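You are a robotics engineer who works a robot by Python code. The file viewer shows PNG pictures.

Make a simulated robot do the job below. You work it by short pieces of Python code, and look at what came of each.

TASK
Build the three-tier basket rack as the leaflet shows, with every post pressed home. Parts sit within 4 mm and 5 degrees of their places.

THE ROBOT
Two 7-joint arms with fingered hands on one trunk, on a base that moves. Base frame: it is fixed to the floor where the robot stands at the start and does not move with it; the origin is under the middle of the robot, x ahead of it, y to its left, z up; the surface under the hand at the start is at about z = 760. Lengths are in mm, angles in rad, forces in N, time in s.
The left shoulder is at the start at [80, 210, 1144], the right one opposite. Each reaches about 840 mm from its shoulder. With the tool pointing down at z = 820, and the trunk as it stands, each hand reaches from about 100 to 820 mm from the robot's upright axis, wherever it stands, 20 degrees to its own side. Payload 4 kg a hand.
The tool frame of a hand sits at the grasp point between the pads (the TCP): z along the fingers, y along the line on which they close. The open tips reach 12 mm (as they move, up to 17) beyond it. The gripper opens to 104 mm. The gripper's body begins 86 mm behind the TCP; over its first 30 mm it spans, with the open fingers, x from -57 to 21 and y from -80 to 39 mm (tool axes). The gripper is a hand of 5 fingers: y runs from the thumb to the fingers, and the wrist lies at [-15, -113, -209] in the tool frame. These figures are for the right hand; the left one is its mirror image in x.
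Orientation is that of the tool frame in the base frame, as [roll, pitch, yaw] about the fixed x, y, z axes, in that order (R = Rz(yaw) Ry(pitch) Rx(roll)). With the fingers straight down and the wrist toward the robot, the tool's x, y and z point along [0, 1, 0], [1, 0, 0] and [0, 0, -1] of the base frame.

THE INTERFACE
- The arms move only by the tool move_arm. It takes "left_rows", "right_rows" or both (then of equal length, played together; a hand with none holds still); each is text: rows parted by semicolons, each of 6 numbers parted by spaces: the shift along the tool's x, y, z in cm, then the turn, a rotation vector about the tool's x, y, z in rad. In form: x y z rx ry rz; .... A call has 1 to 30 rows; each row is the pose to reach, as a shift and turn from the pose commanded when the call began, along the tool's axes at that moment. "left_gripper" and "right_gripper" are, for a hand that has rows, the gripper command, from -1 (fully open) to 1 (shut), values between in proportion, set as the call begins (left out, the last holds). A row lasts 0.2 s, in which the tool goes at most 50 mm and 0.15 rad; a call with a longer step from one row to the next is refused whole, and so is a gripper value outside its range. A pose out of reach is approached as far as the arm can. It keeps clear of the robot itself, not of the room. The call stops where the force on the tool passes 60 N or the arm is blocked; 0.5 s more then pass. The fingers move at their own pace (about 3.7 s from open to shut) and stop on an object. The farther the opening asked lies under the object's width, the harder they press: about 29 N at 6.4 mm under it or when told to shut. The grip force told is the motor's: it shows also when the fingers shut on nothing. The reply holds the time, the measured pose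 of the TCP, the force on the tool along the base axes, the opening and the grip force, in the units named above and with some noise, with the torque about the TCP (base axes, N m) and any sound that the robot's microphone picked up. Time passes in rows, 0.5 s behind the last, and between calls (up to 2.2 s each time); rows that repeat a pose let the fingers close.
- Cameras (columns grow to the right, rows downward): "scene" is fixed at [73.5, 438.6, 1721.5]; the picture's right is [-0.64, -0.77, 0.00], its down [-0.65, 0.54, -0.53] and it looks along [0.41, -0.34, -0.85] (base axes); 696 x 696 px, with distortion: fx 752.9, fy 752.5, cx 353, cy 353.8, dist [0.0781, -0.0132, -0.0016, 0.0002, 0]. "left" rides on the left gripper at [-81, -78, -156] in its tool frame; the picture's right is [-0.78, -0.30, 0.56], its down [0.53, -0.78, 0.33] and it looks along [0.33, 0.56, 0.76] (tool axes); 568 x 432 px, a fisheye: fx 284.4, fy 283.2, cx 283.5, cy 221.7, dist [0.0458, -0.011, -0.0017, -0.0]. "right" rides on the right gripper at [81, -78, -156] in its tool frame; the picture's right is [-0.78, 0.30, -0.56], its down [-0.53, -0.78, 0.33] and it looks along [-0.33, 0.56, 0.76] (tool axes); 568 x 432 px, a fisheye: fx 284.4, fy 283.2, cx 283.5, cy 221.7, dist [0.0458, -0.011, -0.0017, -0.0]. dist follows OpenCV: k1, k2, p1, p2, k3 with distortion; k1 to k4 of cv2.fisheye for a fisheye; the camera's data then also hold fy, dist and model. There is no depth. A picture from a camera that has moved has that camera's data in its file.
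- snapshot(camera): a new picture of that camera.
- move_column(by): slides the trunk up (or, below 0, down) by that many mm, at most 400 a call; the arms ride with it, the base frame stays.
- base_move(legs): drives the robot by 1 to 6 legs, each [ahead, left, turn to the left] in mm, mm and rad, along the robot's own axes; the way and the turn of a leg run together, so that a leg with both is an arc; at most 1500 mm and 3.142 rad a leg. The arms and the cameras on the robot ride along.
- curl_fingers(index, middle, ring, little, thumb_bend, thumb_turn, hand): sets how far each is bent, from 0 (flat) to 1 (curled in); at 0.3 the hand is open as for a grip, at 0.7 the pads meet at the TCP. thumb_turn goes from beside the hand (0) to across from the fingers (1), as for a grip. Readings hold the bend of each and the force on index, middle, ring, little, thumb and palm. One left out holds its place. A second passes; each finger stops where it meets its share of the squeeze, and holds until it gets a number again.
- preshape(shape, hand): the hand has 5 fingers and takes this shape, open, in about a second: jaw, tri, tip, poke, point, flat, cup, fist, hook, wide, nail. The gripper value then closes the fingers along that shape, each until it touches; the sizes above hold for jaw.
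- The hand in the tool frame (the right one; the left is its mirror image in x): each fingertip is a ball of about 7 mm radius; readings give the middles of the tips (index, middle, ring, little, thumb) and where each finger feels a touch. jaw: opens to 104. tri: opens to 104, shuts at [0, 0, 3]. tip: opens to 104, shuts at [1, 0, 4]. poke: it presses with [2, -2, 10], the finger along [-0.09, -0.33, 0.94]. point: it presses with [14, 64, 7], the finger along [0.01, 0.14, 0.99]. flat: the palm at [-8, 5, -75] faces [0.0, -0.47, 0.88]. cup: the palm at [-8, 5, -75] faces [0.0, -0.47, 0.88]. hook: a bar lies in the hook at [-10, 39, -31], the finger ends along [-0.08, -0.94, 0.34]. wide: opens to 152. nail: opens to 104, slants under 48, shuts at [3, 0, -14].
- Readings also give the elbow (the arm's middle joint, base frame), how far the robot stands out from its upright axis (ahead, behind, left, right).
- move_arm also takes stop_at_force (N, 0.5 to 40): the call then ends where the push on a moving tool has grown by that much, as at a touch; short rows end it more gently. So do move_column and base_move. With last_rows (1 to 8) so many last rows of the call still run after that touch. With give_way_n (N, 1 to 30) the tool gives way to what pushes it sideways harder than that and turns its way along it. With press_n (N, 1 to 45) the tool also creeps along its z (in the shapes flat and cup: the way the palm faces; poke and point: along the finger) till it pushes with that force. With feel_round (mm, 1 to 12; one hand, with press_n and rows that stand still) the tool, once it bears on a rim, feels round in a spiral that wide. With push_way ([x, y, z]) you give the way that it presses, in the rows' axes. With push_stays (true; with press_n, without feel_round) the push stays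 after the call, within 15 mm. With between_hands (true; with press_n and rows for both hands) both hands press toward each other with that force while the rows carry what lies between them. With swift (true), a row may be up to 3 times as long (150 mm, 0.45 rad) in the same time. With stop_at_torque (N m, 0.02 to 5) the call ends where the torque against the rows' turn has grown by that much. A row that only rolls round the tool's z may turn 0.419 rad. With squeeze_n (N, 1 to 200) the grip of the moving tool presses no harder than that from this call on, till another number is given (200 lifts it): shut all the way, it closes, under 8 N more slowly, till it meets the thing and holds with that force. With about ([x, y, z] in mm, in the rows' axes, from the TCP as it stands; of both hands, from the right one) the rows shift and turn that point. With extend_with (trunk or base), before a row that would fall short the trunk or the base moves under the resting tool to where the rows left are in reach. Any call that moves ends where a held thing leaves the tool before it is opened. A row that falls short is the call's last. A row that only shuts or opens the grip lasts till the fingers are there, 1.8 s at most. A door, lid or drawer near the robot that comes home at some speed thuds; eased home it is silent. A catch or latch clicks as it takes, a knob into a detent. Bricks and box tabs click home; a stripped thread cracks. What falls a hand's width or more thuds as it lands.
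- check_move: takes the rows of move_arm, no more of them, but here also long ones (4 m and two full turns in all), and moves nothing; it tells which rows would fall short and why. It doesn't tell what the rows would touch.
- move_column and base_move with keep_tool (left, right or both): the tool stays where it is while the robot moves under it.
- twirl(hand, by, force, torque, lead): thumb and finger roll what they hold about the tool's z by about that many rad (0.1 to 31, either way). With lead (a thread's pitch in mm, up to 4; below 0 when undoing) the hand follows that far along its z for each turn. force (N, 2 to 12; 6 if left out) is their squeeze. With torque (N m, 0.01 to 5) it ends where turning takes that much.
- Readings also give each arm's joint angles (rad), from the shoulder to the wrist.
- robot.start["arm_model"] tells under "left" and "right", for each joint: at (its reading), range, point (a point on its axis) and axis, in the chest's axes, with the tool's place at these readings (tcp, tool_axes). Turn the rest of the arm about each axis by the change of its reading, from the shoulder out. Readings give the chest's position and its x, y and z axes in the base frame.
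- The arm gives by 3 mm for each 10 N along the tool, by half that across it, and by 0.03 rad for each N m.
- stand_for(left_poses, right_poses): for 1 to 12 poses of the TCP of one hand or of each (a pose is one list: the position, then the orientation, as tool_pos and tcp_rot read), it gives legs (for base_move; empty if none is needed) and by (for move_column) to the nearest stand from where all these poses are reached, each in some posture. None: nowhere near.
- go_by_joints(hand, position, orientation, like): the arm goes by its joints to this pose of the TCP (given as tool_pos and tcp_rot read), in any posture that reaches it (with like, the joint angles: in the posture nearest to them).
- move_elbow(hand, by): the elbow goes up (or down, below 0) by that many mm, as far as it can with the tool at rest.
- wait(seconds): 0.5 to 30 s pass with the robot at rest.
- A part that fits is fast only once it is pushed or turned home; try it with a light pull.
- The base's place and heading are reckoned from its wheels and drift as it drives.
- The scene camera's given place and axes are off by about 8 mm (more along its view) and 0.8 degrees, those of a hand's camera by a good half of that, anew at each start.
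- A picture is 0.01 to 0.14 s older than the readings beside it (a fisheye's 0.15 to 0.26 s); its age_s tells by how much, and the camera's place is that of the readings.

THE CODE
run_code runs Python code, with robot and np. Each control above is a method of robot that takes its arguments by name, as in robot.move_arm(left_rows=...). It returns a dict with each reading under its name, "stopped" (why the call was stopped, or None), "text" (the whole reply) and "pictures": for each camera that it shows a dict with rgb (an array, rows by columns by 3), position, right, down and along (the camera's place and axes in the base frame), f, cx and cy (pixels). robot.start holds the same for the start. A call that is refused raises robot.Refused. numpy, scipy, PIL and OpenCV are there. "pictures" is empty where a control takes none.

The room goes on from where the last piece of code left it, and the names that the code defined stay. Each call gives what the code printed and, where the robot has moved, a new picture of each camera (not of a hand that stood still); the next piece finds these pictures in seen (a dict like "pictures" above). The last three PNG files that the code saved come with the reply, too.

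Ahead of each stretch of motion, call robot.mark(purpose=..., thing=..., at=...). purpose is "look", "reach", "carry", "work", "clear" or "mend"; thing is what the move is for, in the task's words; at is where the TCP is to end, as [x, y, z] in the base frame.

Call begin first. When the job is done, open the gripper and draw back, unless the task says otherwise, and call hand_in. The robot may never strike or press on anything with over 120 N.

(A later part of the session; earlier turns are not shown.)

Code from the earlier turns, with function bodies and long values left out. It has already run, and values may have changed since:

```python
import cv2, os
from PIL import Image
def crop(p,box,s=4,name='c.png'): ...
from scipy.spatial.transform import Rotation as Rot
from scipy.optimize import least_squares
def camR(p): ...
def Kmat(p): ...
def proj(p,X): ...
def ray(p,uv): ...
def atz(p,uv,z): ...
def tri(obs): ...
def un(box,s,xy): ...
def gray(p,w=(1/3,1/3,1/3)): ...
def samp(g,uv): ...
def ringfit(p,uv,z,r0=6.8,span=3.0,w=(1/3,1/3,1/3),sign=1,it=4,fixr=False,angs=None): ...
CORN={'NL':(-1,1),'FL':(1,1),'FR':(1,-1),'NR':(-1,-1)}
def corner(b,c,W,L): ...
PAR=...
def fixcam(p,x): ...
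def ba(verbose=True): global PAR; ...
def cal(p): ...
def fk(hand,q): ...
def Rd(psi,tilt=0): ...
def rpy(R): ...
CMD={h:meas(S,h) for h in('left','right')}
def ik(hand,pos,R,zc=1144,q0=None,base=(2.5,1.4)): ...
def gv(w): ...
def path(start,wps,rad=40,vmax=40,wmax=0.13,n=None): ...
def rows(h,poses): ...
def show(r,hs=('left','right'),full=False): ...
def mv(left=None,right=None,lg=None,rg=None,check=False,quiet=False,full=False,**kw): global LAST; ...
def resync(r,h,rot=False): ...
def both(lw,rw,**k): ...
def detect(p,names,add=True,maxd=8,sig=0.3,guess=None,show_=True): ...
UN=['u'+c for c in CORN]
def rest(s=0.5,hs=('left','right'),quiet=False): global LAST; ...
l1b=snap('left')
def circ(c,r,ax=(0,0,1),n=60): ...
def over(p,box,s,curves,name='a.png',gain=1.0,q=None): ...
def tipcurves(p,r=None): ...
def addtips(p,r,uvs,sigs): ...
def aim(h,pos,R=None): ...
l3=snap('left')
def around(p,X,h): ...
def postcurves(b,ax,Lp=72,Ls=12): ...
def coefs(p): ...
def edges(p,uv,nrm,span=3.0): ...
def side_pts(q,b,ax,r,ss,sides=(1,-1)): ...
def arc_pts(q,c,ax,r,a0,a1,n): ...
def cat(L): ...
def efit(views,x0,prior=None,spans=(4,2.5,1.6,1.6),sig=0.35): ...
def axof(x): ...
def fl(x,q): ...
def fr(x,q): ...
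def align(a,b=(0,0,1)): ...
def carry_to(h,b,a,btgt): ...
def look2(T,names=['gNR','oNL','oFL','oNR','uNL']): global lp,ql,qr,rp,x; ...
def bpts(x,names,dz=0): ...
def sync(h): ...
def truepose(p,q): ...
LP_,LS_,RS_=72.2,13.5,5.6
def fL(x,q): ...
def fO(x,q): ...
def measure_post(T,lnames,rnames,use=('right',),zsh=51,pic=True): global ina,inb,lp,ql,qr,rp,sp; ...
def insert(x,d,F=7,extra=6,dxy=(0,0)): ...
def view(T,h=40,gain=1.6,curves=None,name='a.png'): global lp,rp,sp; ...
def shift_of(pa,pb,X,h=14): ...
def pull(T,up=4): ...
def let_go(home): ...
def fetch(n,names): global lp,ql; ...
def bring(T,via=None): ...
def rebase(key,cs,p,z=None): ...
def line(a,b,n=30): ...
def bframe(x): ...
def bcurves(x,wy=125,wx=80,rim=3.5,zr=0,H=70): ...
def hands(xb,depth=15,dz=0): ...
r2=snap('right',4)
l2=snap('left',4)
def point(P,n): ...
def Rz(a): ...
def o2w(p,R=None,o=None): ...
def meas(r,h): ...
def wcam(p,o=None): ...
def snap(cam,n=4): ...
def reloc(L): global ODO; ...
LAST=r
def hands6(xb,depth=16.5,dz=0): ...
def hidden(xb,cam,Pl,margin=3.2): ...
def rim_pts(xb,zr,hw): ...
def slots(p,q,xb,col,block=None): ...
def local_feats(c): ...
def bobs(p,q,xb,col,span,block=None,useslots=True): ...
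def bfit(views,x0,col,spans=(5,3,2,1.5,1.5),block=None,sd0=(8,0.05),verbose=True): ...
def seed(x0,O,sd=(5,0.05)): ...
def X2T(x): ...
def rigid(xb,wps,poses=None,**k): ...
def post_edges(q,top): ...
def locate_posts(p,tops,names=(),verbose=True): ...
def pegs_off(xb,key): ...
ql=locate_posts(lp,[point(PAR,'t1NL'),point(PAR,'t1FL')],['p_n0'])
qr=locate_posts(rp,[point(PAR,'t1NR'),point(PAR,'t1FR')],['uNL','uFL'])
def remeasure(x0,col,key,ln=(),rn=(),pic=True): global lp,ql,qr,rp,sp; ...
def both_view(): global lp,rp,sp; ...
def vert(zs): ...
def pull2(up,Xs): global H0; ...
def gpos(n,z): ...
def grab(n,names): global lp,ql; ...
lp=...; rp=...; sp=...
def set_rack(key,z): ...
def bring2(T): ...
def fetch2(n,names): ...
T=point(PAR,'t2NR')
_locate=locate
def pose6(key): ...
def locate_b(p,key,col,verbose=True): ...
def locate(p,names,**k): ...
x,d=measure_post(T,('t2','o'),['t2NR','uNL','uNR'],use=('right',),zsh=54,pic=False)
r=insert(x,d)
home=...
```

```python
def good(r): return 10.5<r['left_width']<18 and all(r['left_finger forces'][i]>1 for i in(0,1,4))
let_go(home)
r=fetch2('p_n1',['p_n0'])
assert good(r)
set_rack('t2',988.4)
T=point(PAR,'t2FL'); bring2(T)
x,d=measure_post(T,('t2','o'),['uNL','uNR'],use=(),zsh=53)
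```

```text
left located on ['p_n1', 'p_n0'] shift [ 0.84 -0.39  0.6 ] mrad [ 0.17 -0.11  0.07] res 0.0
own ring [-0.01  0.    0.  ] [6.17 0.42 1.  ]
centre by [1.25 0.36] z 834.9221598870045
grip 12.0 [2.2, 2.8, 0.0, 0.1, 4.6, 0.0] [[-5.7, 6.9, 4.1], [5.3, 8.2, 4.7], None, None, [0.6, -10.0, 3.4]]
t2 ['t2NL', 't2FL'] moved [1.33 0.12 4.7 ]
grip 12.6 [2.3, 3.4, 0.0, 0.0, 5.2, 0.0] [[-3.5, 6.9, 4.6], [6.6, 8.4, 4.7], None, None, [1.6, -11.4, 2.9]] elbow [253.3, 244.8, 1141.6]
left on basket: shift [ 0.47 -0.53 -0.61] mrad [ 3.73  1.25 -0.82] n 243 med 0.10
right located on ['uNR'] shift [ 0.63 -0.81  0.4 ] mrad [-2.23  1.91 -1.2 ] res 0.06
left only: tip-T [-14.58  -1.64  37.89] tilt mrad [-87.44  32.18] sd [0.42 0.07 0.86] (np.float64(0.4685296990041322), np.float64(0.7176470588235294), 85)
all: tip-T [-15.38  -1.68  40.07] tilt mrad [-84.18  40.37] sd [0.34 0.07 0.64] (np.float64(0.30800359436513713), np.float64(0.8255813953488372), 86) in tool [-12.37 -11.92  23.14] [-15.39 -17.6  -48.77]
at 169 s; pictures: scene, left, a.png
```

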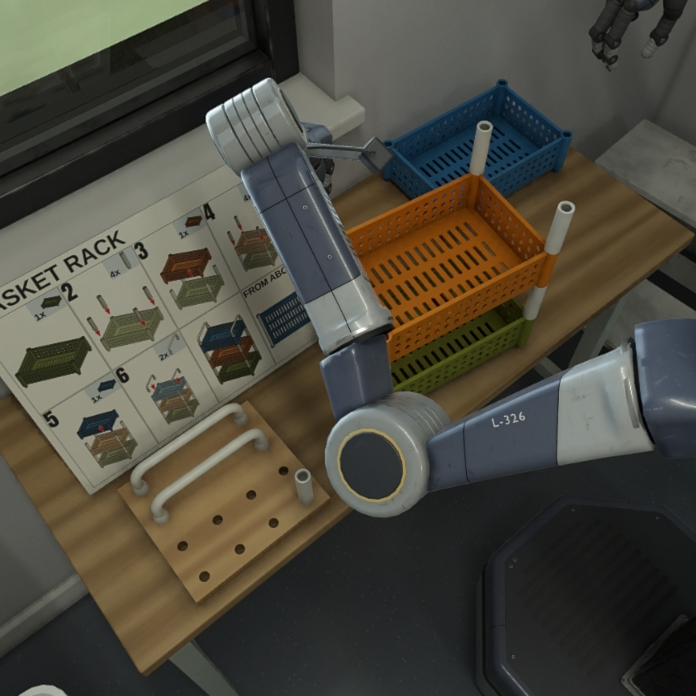

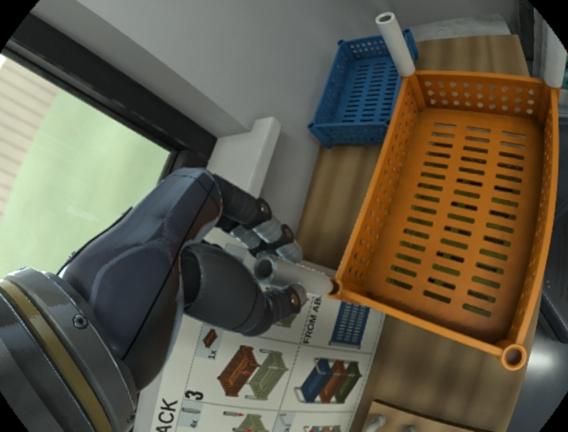

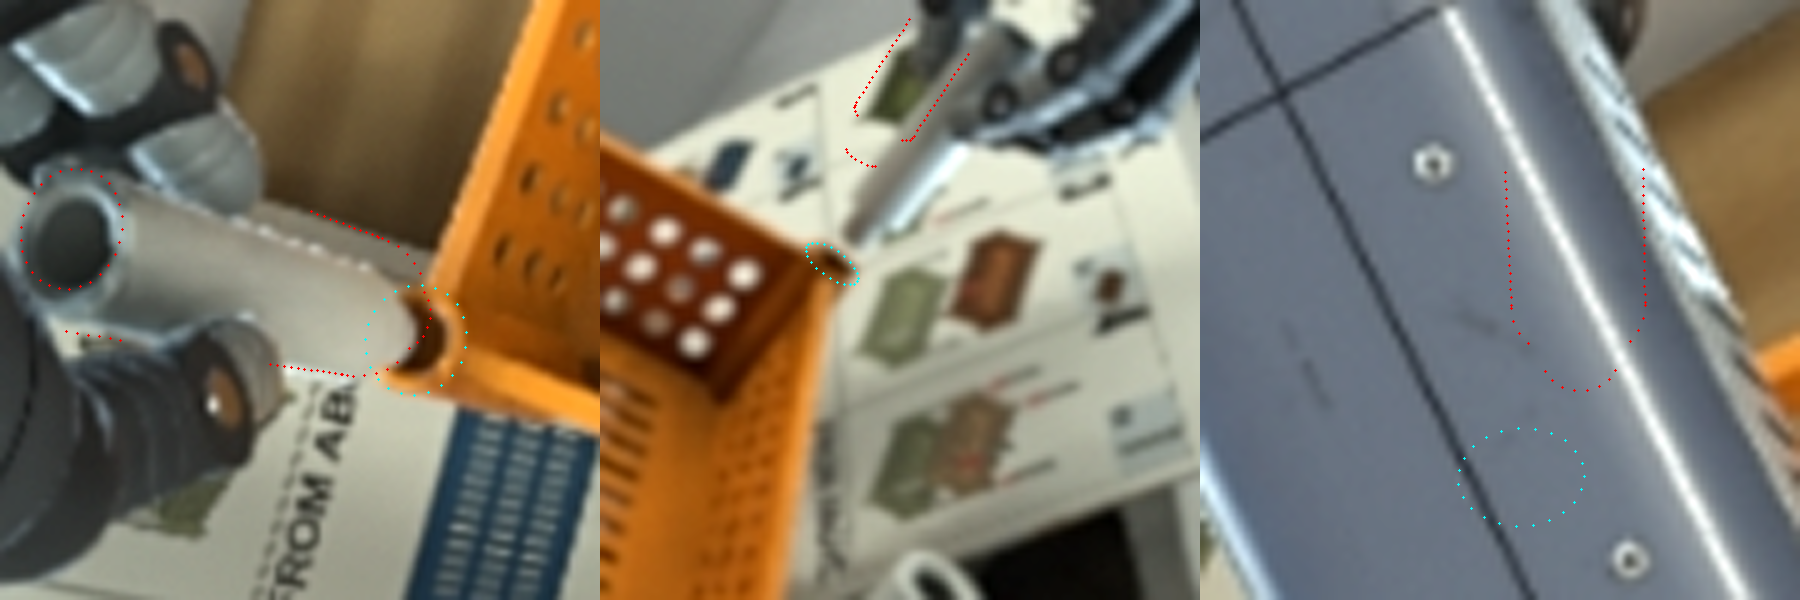

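```python
def measure_post(T,lnames,rnames,use=('right',),zsh=53,pic=True):
    global lp,rp,sp,ql,qr
    lp=snap('left',5); rp=snap('right',5); sp=snap('scene',5)
    ql=locate(lp,lnames); qr=locate(rp,rnames); qs=cal(sp)
    Pt,Rt=truepose(lp,ql)
    tc=np.array([t for t in LAST['left_touch'] if t is not None])
    c0=least_squares(lambda c:np.hypot(*(tc[:,:2]-c).T)-9.7,[0,0]).x; c0=0.7*c0+0.3*np.array([0,-0.5]); print('axis at tips',c0)
    def prior(x):
        a=axof(x[3:5]); c=Rt.T@(x[:3]+a*(zsh-3.5)-Pt)
        return np.tile(np.r_[(c-[*c0,3.5])/[0.9,0.9,1.5],x[3:5]/0.06],36)/6
    best=None
    for tx in(-0.05,0,0.05):
        for ty in(-0.05,0,0.05):
            a=axof([tx,ty]); b=Pt+Rt@[*c0,3.5]-a*(zsh-3.5)
            x1,sd1,q1=efit([(lp,ql,fL)],np.r_[b,tx,ty],prior,spans=(2.5,1.8,1.5))
            P,Tn=fL(x1,ql); uv=proj(ql,P); t=proj(ql,P+.2*Tn)-uv; t/=np.linalg.norm(t,axis=1)[:,None]; n=np.c_[-t[:,1],t[:,0]]; e,ok,st=edges(lp,uv,n,1.5)
            sc=(ok&(np.linalg.norm(e-uv,axis=1)<0.6)).sum()-0.5*np.sum(prior(x1)**2)
            if best is None or sc>best[0]: best=(sc,x1)
    x=best[1]; print('left only: score',round(best[0],1),'tip-T',x[:3]-axof(x[3:5])*LS_-T,'tilt mrad',x[3:5]*1e3)
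    V=[(lp,ql,fL)]+([(rp,qr,fO)] if 'right' in use else [])
    if len(V)>1: x,sd,qq=efit(V,x,prior,spans=(2,1.5,1.5))
    d=x[:3]-axof(x[3:5])*LS_-T
    print('tip-T',d,'tilt mrad',x[3:5]*1e3,'in tool',Rt.T@(x[:3]-Pt),Rt.T@(x[:3]+axof(x[3:5])*LP_-Pt))
    c=T+[0,0,40]; ims=[]
    for p,q,f,h,s in[(lp,ql,fL,60,7),(rp,qr,fO,42,10)]:
        u=proj(q,c)[0]; H,W=p['rgb'].shape[:2]; u=np.clip(u,h,[W-h,H-h]); x0,y0=int(u[0]-h),int(u[1]-h)
        ims.append(over(p,(x0,y0,x0+2*h,y0+2*h),s,[f(x,q)[0],circ(T+[0,0,1.5],10,n=24)],None,1.4,q=q))
    Image.fromarray(np.hstack(ims)).save('a.png')
    return x,d
x,d=measure_post(T,('t2','o'),['uNL','uNR'],use=(),zsh=54)
```

```text
left on basket: shift [ 0.46 -0.52 -0.62] mrad [ 3.72  1.23 -0.9 ] n 243 med 0.10
right located on ['uNR'] shift [ 0.63 -0.81  0.4 ] mrad [-2.23  1.91 -1.2 ] res 0.06
axis at tips [ 0.91 -0.77]
left only: score 65.6 tip-T [ 0.49  0.66 10.48] tilt mrad [5.71 9.53]
tip-T [ 0.49  0.66 10.48] tilt mrad [5.71 9.53] in tool [ 2.03 -2.56 52.68] [  2.53  -2.38 -19.52]
at 169 s; pictures: a.png
```

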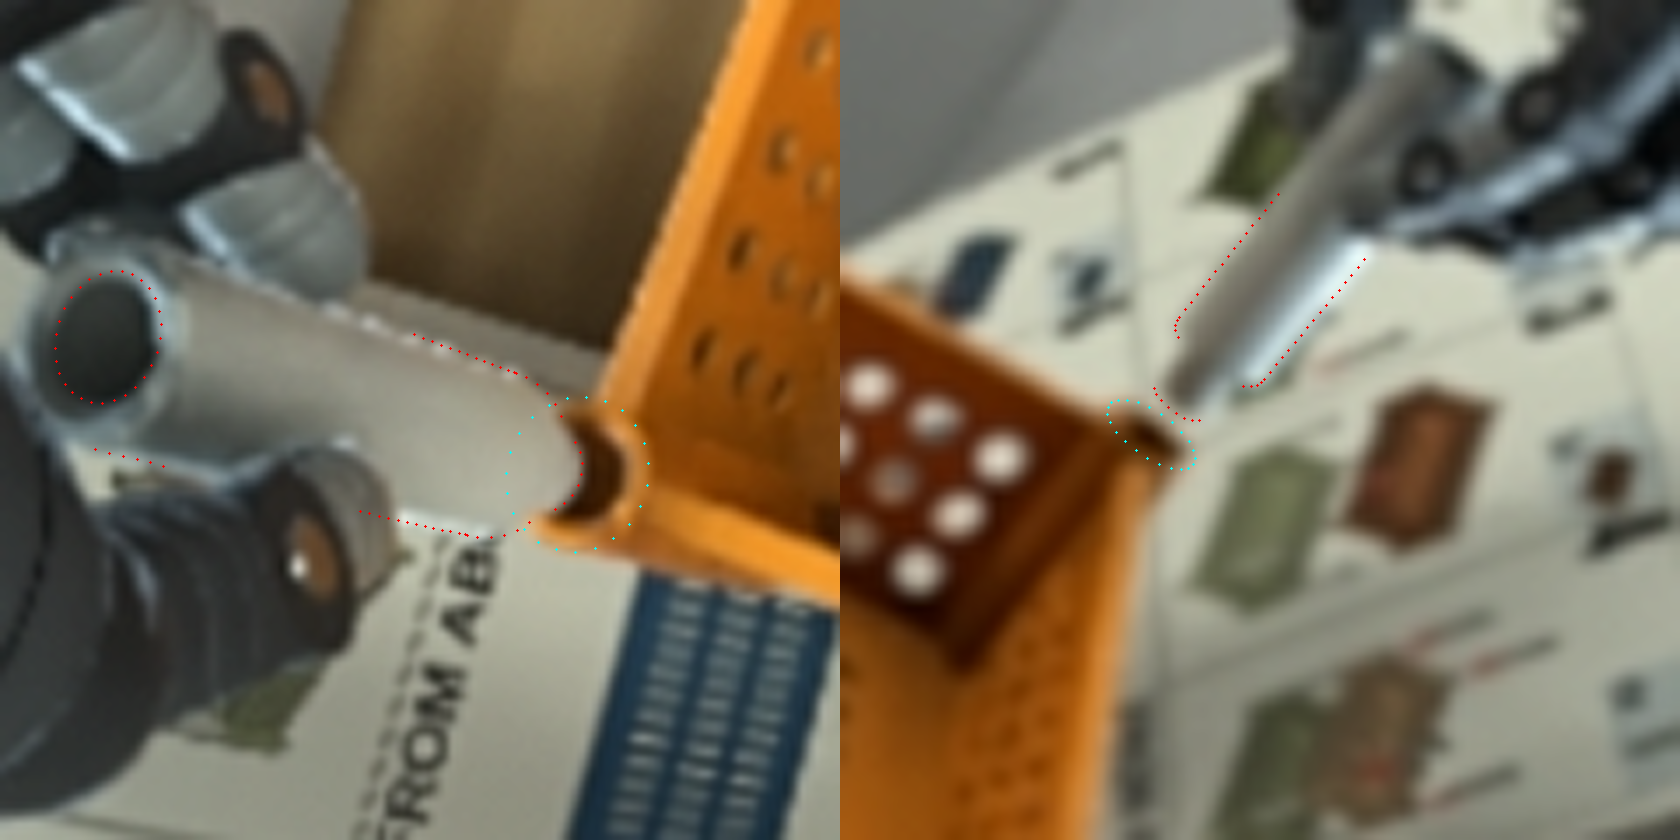

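```python
r=insert(x,d)
if r.get('heard')=='snap': home=pull(T,3.5)
else: view(T)
```

```text
t 171.4 stopped stopped in row 10 (left hand): the force on the tool changed by as much as was asked; the commanded pose now lies on the row's line, as far along as the tool got
   left_touch : [[-3.8, 5.6, 4.2], [6.0, 8.4, 4.1], None, None, [0.7, -10.5, 3.5]]
   left joints allow a turn about the tool's z of : [1.396, -3.316]
   heard : snap
   stopped in row 10 (left hand) : the force on the tool changed by as much as was asked; the commanded pose now lies on the row's line, as far along as the tool got
left [ 578.4    77.99 1041.6 ] err [-0.23 -0.1   5.9 ] rot err mrad [-2.66 -5.51  0.96] F [0.4, 0.7, 1.7] M [0.01, -0.01, 0.06] w 12.0 gf 8.3 [3.6, 5.6, 0.0, 0.0, 7.1, 0.0]
z above home -0.10163084578198323 heard snap
rose 2.5 mean F [-0.09, -0.25, -1.11] w 12.5 [2.1, 3.4, 0.1, 0.0, 4.7, 0.0] None
basket corner vs hand (0 = came along) (array([ 0.14, -0.27]), -0.1, 0.99)
basket corner in right cam (array([-0.19, -0.63]), 0.9, 0.99)
at 173 s; pictures: scene, left, b.png
```

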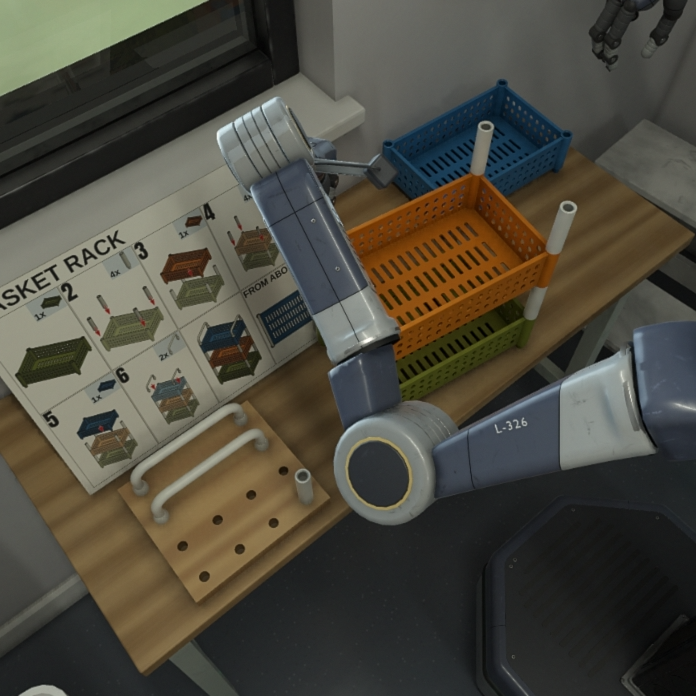

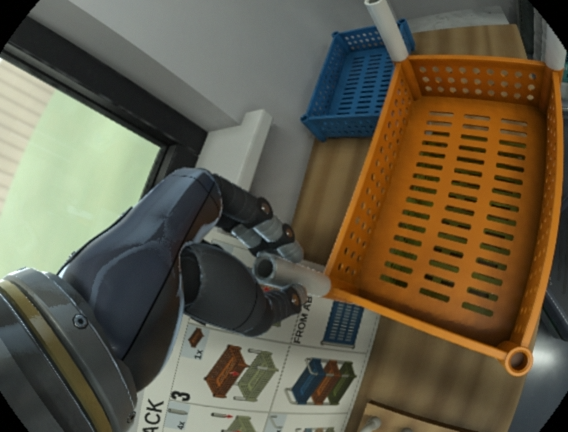

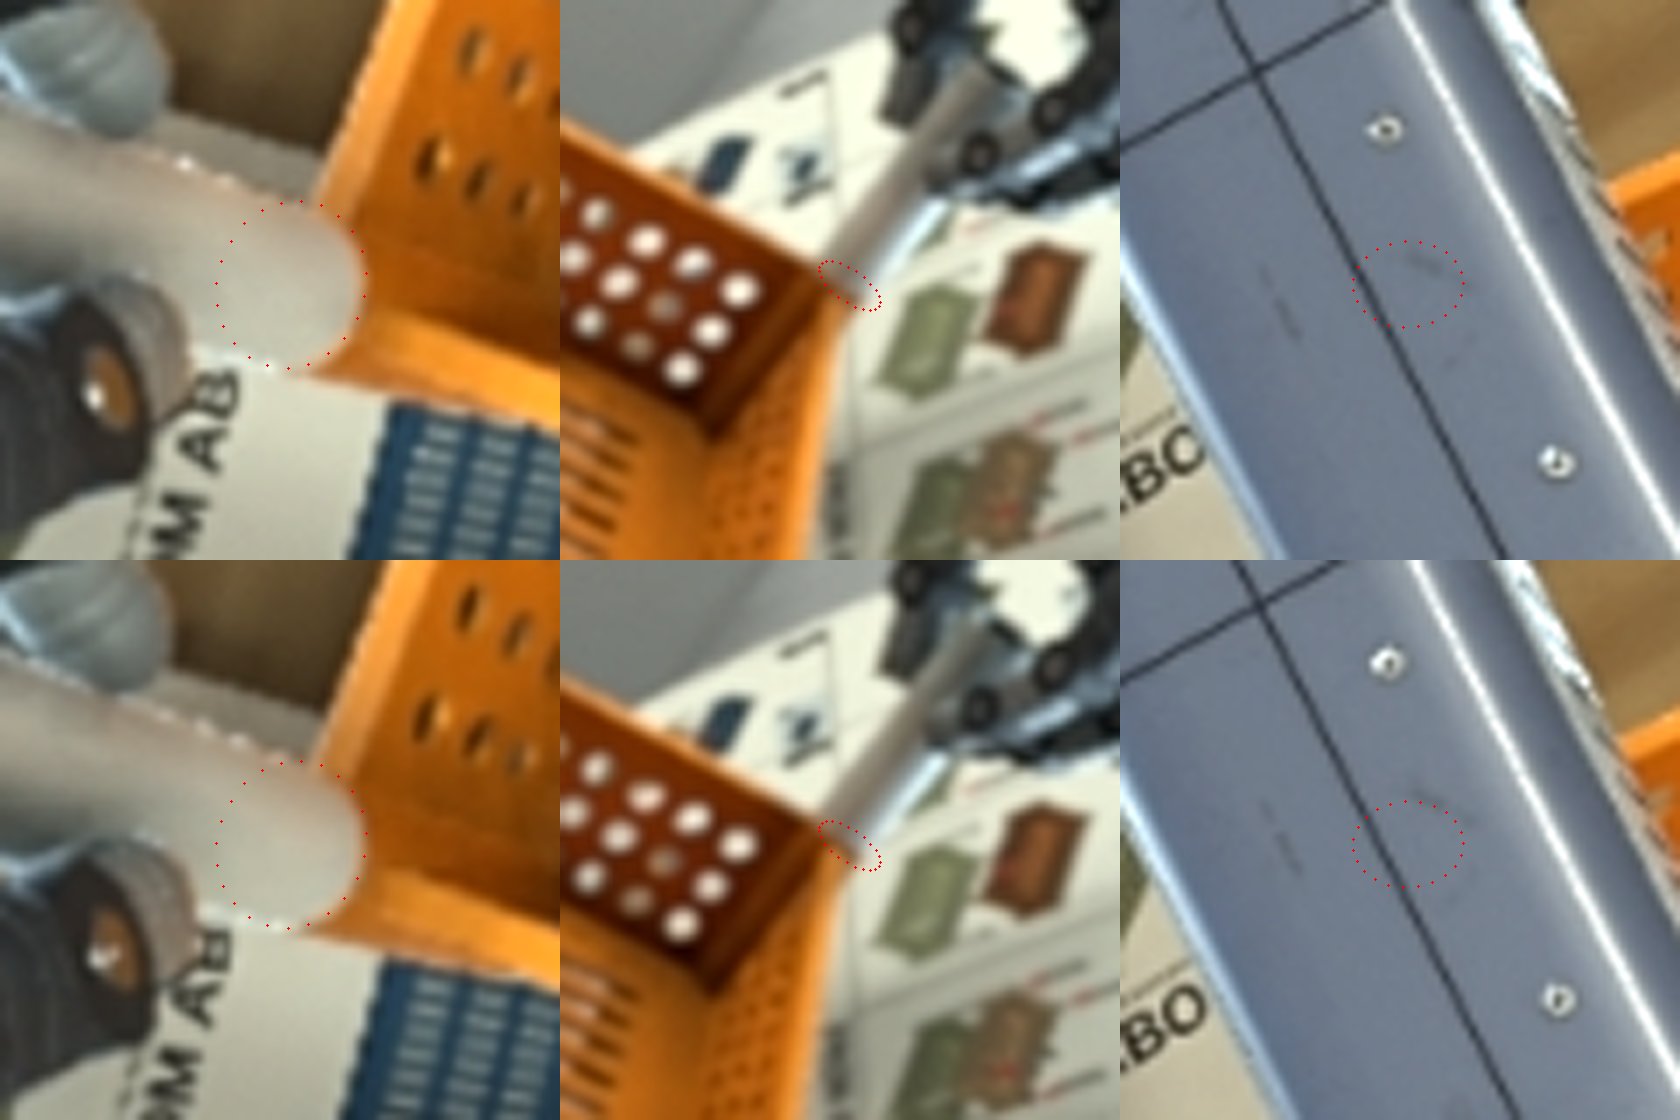

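```python
def set_rack_b(key,col):
    p=snap('scene',6); x0=pose6(key); xx=bfit([(p,cal(p))],x0,col,sd0=(8,8,0.03,1e-4,1e-4,0.05))
    print(key,'moved',(xx-x0)*[1,1,1,1e3,1e3,1e3]); PAR[key]=np.r_[xx[:2],xx[5],x0[2]]
let_go(home)
r=fetch2('p_n0',['p_n0'])
assert good(r)
set_rack_b('t2','o')
T=point(PAR,'t2NL'); bring2(T)
x,d=measure_post(T,('t2','o'),['uNL','uNR'],use=(),zsh=53)
```

```text
left located on ['p_n0'] shift [ 1.68 -2.07  0.76] mrad [ 0.44 -0.04  0.03] res 0.03
own ring [-0.01  0.01  0.  ] [6.09 0.11 1.  ]
centre by [-5.61  0.29] z 832.7807711205685
grip 12.9 [3.1, 2.9, 0.1, 0.0, 5.4, 0.1] [[-6.4, 8.3, 5.0], [5.6, 8.5, 3.9], None, None, [1.0, -9.3, 3.5]]
o ['scene'] [480.37 -32.41 988.4 ] mrad [  -0.      0.   -140.85] sd [0.05 0.05 0.03 0.1  0.1  0.53] n 231 med 0.10 in 0.90
t2 moved [-1.5  -0.52 -0.   -0.    0.    5.71]
grip 11.4 [2.7, 2.9, 0.0, 0.0, 5.3, 0.0] [[-6.1, 7.4, 3.3], [6.3, 7.9, 4.0], None, None, [1.5, -8.8, 3.2]] elbow [129.9, 257.7, 1077.2]
left on basket: shift [-0.05 -0.41  1.93] mrad [-1.08  2.58  1.11] n 179 med 0.12
right located on ['uNR'] shift [ 0.67 -0.76  0.42] mrad [-2.08  2.02 -1.23] res 0.06
axis at tips [0.32 0.21]
left only: score 77.6 tip-T [-0.27  1.37 13.35] tilt mrad [-5.59 -9.73]
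tip-T [-0.27  1.37 13.35] tilt mrad [-5.59 -9.73] in tool [ 1.15  0.64 52.09] [  0.53   0.7  -20.1 ]
at 185 s; pictures: scene, left, a.png
```

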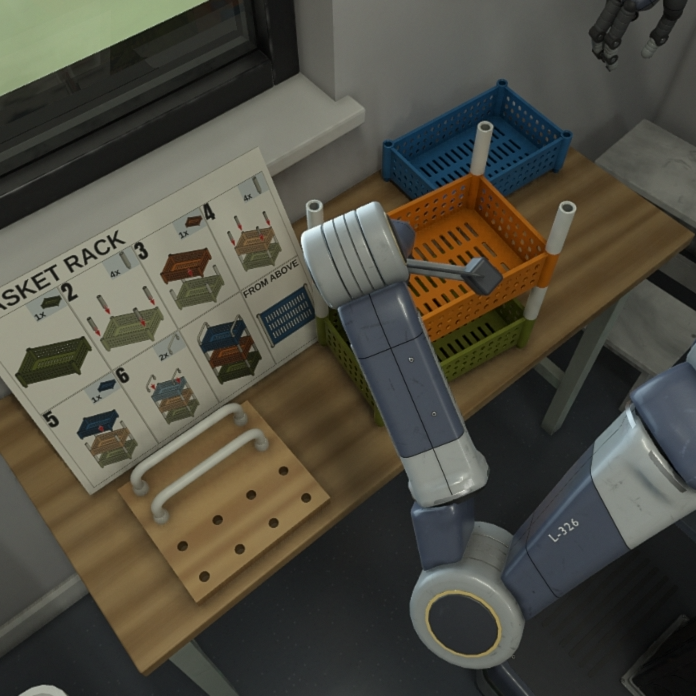

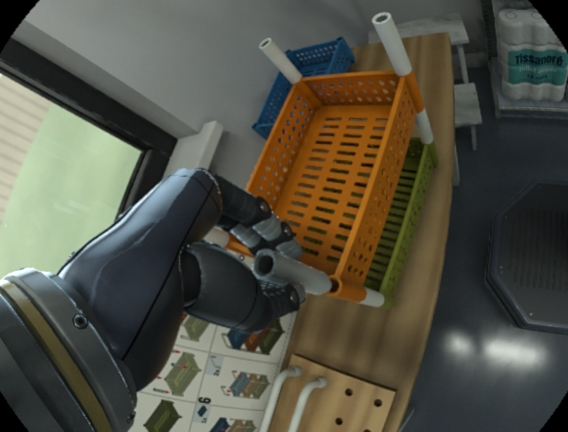

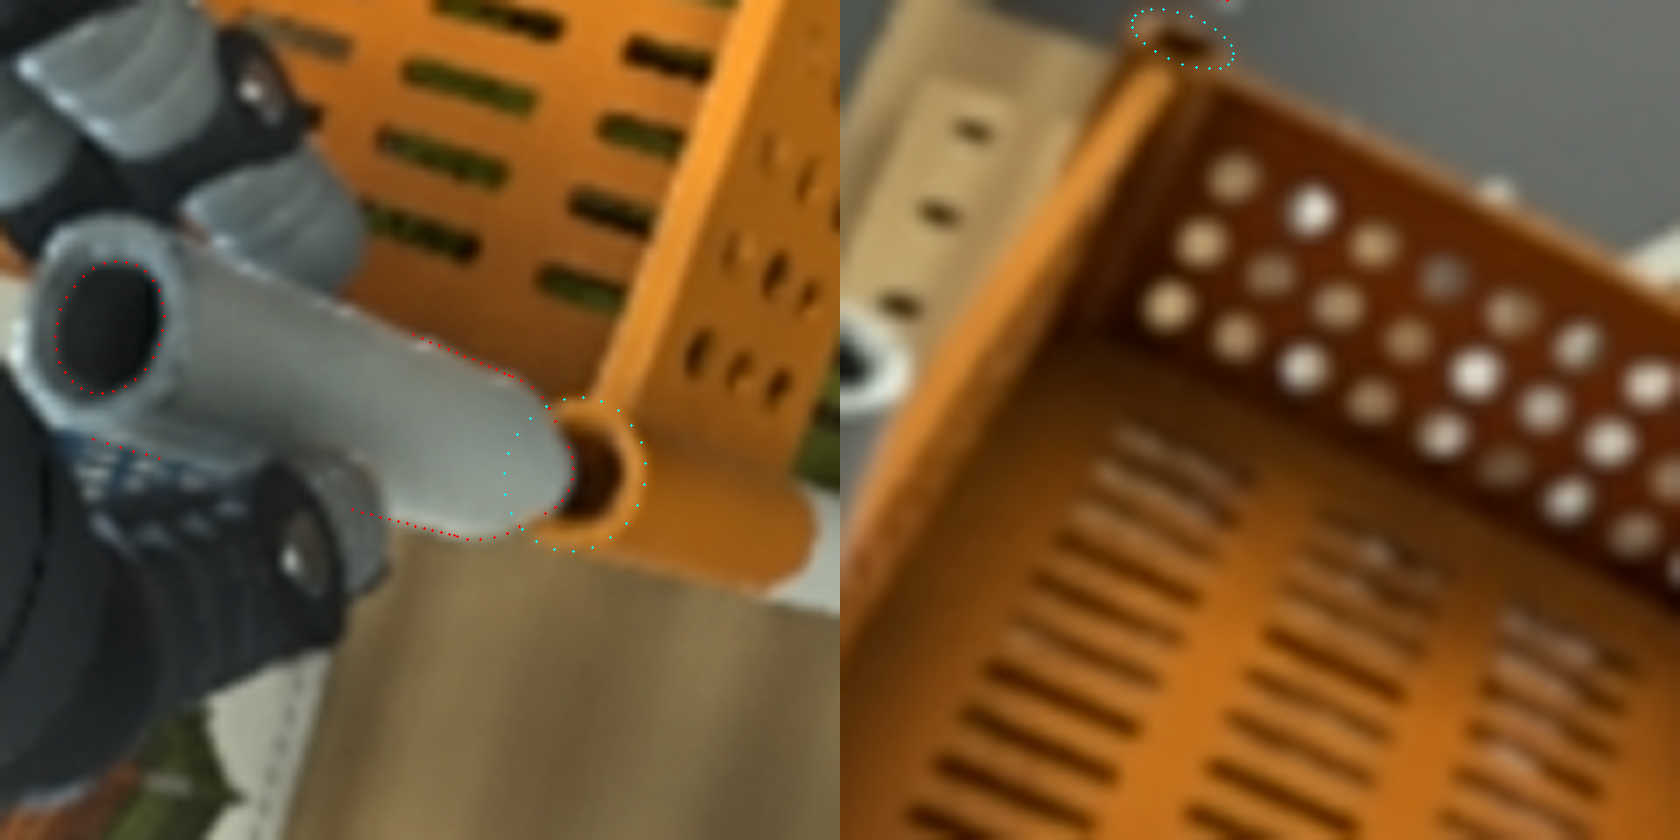

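```python
r=insert(x,d)
if r.get('heard')=='snap': home=pull(T,3.5)
else: view(T)
```

```text
t 187.6 stopped stopped in row 11 (left hand): the force on the tool changed by as much as was asked; the commanded pose now lies on the row's line, as far along as the tool got
   left_touch : [[-6.6, 7.1, 4.4], [6.6, 8.2, 3.9], None, None, [1.2, -8.5, 3.2]]
   left joints allow a turn about the tool's z of : [2.967, -1.396]
   heard : snap
   stopped in row 11 (left hand) : the force on the tool changed by as much as was asked; the commanded pose now lies on the row's line, as far along as the tool got
left [ 420.45  101.44 1038.7 ] err [ 2.27 -1.66  5.84] rot err mrad [ 0.11 -0.58  2.01] F [-0.3, 0.2, 0.1] M [0.01, -0.02, -0.03] w 12.1 gf 8.3 [3.5, 4.7, 0.0, 0.0, 7.4, 0.1]
z above home -0.15722098146738972 heard snap
rose 3.0 mean F [-0.41, 0.74, -0.95] w 10.8 [2.7, 3.1, 0.0, 0.0, 4.7, 0.0] None
basket corner vs hand (0 = came along) (array([0.86, 0.35]), -2.1, 0.99)
basket corner in right cam (array([ 0.37, -0.24]), 0.8, 0.99)
at 189 s; pictures: scene, left, b.png
```

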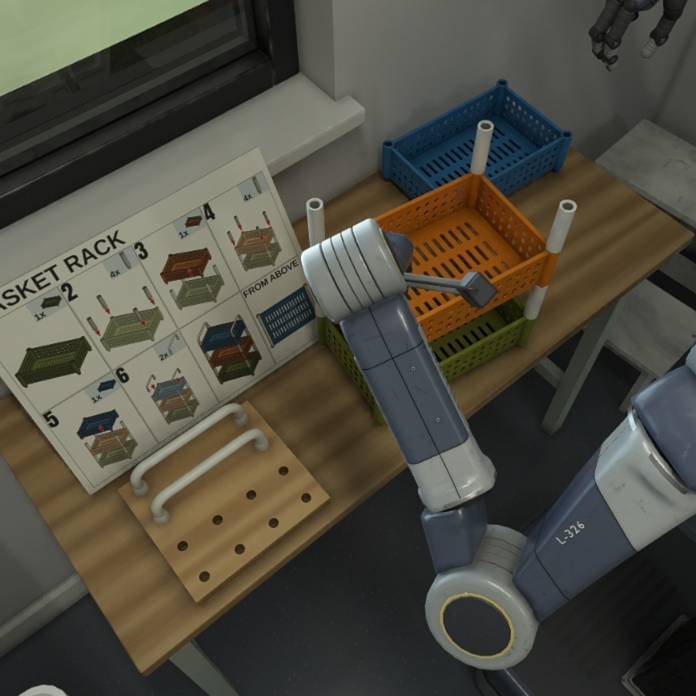

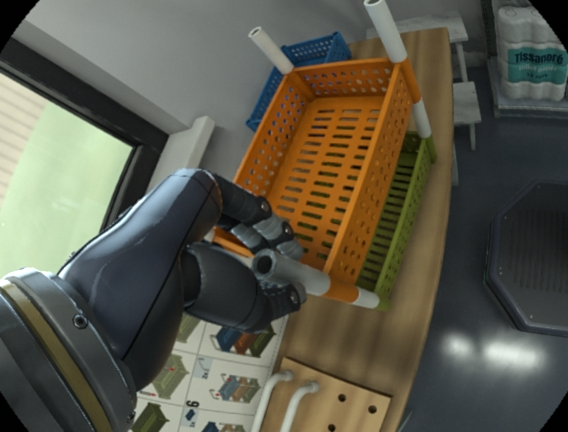

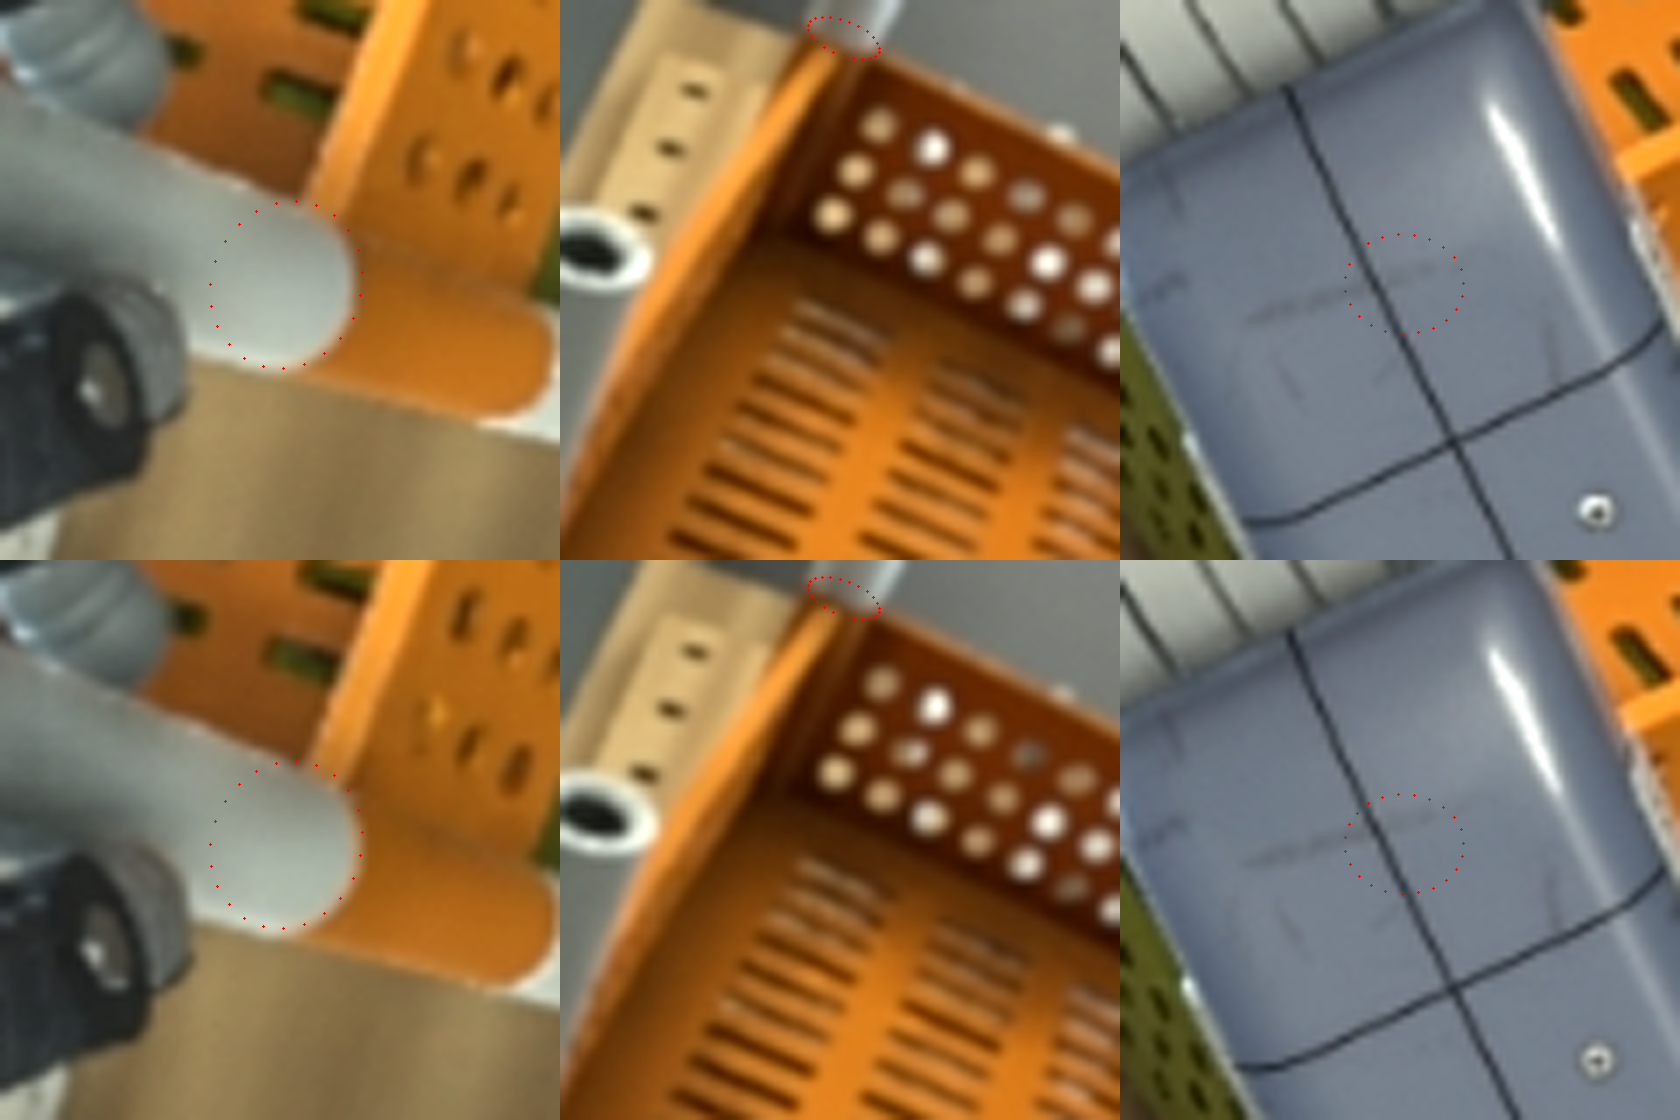

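```python
let_go(home)
sync('left'); sync('right'); p0,R0=CMD['left']
r=mv(left=path(CMD['left'],[(p0+[0,0,50],R0),(np.r_[p0[0]-15,p0[1],1120],Rd(-35))],vmax=35),full=True)
sp=snap('scene',6); rp=snap('right',5)
xu=bfit([(sp,cal(sp))],np.r_[PAR['u'][:2],PAR['zb'],0,0,PAR['u'][2]],'u',sd0=(8,8,0.03,1e-4,1e-4,0.05))
def Ry(a): return Rot.from_rotvec([0,np.radians(a),0]).as_matrix()
def handsC(xb,dz=0):
    F=bframe(xb); Rb=Rot.from_rotvec(xb[3:6]).as_matrix()
    return (F([-80,85,-16.5])+[0,0,dz],Rb@Rd(0)),(F([32,-125,-19])+[0,0,dz],Rb@Ry(-25)@Rd(90))
hl,hr=handsC(xu); print('right wrist',hr[0]+hr[1]@[-15,-113,-209])
xd=np.r_[490,-372,xu[2],0,0,xu[5]]; t2=PAR['t2']; xt=np.r_[t2[:2],t2[3]+145,0,0,t2[2]]
for nm,h,pose,zc in[('R grasp','right',hr,1294),('R drawn','right',handsC(xd)[1],1294),('L grasp','left',handsC(xd)[0],1294),('L high','left',handsC(xd,335)[0],1460),('R high','right',handsC(xd,335)[1],1460),('L top','left',handsC(xt,40)[0],1460),('R top','right',handsC(xt,40)[1],1460),('L set','left',handsC(xt)[0],1460),('R set','right',handsC(xt)[1],1460)]:
    q,e,mg,el=ik(h,*pose,zc,q0=LAST[h+'_joint angles'],base=(62,-350)); print(nm,round(e,1),round(mg,2),el,q)
```

```text
t 193.0 stopped None
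   left joints allow a turn about the tool's z of : [2.443, -1.745]
left [ 403.45  101.38 1120.1 ] err [-0.4   1.43  0.1 ] rot err mrad [-4.59  3.91  6.82] F [0.1, 0.3, 0.2] M [-0.03, -0.02, 0.0] w 41.1 gf 0.2 [0.0, 0.1, 0.0, 0.0, 0.0, 0.0]
   tips [[-9.6, 28.1, 3.9], [7.8, 27.8, 3.8], [23.8, -7.4, -55.7], [36.1, -8.1, -62.1], [-0.3, -29.3, 2.3]] bend [0.54, 0.53, 0.95, 0.96, 0.54, 1.0] q [1.225, 0.927, -0.885, 2.075, 1.258, -1.754, -0.122] elbow [141.8, 281.6, 1102.1] chest [1.5, -154.9, 1295.3]
u ['scene'] [ 685.69 -336.35  843.4 ] mrad [  0.01  -0.   -64.08] sd [0.07 0.09 0.03 0.1  0.1  0.74] n 186 med 0.10 in 0.99
right wrist [ 627.81 -571.12 1020.15]
R grasp 0.0 0.58 [ 338.   -627.69 1078.35] [ 0.26  0.82 -0.75  0.61  1.25 -0.89 -1.84]
R drawn 0.0 0.73 [ 134.65 -571.13  993.49] [ 0.71  0.06 -0.59  1.54  0.74 -1.28 -1.88]
L grasp 0.0 0.71 [  37.   -122.34 1012.42] [-0.11 -0.29 -0.39  1.85 -0.4  -1.    0.51]
L high 0.0 0.3 [ 130.25 -133.66 1160.09] [-0.6   0.03 -0.03  2.25 -0.33 -1.71  0.42]
R high 0.0 0.66 [ 203.2  -778.84 1262.44] [ 1.2   0.86 -1.5   1.91  1.2  -1.14 -1.09]
L top 0.0 0.19 [ 160.56  -80.67 1166.82] [ 1.17  0.28 -0.24  1.96  0.64 -1.82 -0.78]
R top 0.0 0.88 [ 372.2  -550.51 1270.23] [-0.13  0.91 -1.21  1.49  0.49 -1.12 -0.13]
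L set 0.0 0.28 [ 157.94 -112.17 1161.86] [ 0.99  0.18 -0.03  1.9   0.58 -1.72 -0.9 ]
R set 0.0 0.93 [ 330.15 -542.13 1228.51] [-0.19  0.72 -1.05  1.43  0.36 -1.08 -0.27]
at 193 s; pictures: scene, left
```

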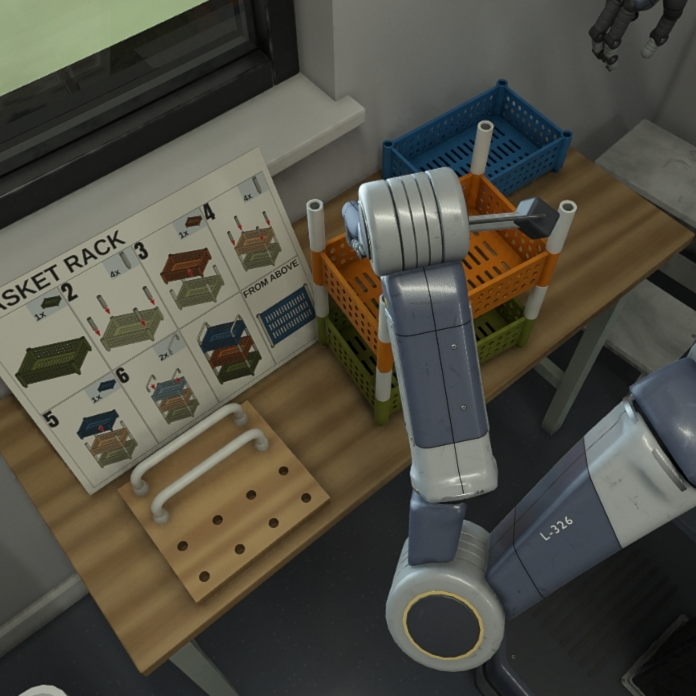

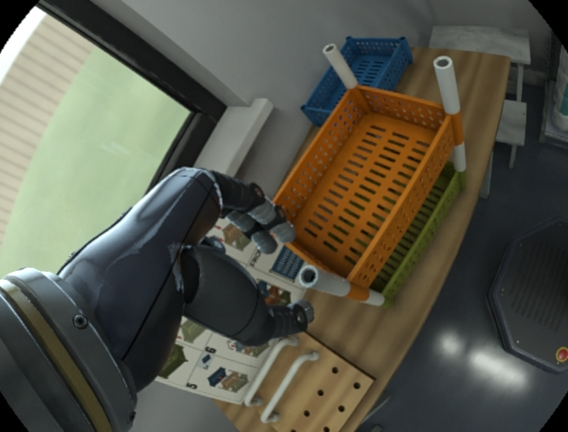

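```python
PAR['t3']=np.r_[PAR['t2'][:3],PAR['t2'][3]+75]; set_rack('t3',PAR['t2'][3]+75); PAR['t2'][:3]=PAR['t3'][:3]
sh=atz(cal(l2),[(408,150),(540,50)],0); st=atz(cal(r2),[(66,333),(205,387)],450); print('shelf',sh,'stool step',st,atz(cal(r2),[(66,333),(205,387)],230))
if sh[:,1].max()<-1050:
    robot.mark(purpose='reach',thing='blue basket',at=hr[0].tolist())
    r=robot.base_move(legs=[[55,-190,0]]); LAST=r; print(r['stopped'],r['robot x, y, heading'],r['stands out'])
    rest(0.5,quiet=True); sync('left'); sync('right')
    sp=snap('scene',6); rp=snap('right',5); lp=snap('left',5)
    T3=['t3'+c for c in CORN]
    detect(sp,T3+UN,add=False); a=detect(rp,UN+['t3NR','t3FR'],add=False); b=detect(lp,UN+['t3NR','t3FR'],add=False)
```

```text
t3 ['t3FL', 't3FR', 't3NR'] moved [ 0.47 -1.26  1.48]
shelf [[ 200.44 -845.36    0.  ]
 [-671.84 -883.13    0.  ]] stool step [[ 319.33 -614.44  450.  ]
 [ 607.35 -587.49  450.  ]] [[ 295.05 -633.61  230.  ]
 [ 691.55 -596.51  230.  ]]
at 193 s; pictures: none, as the robot has not moved
```

```python
def rect(p,look,up=(0,0,1),f=500,W=800,H=800,gain=1.5):
    q=cal(p); a=np.array(look,float)-q['position']; a/=np.linalg.norm(a); rr=np.cross(a,up); rr/=np.linalg.norm(rr); dn=np.cross(a,rr)
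    u,v=np.meshgrid(np.arange(W)-W/2,np.arange(H)-H/2); P=q['position']+(a*f+u[...,None]*rr+v[...,None]*dn).reshape(-1,3)
    uv=proj(q,P).reshape(H,W,2).astype(np.float32)
    im=cv2.remap(p['rgb'],uv[...,0],uv[...,1],cv2.INTER_CUBIC); im=np.clip(im*gain,0,255).astype(np.uint8)
    return dict(position=q['position'],right=rr,down=dn,along=a,f=f,fy=f,cx=W/2,cy=H/2,dist=np.zeros(5),model='radial',rgb=im)
RV=[rect(p,(150,-850,400)) for p in(l1b,l2,r2,l3)]
Image.fromarray(np.vstack([np.hstack([v['rgb'] for v in RV[:2]]),np.hstack([v['rgb'] for v in RV[2:]])])).save('a.png')
print([v['position'] for v in RV])
```

```text
[array([ 332.02,  249.89, 1051.56]), array([ 382.39, -157.18, 1028.44]), array([ 383.8 , -563.56, 1034.09]), array([330.22, 253.69, 985.56])]
at 193 s; pictures: a.png
```

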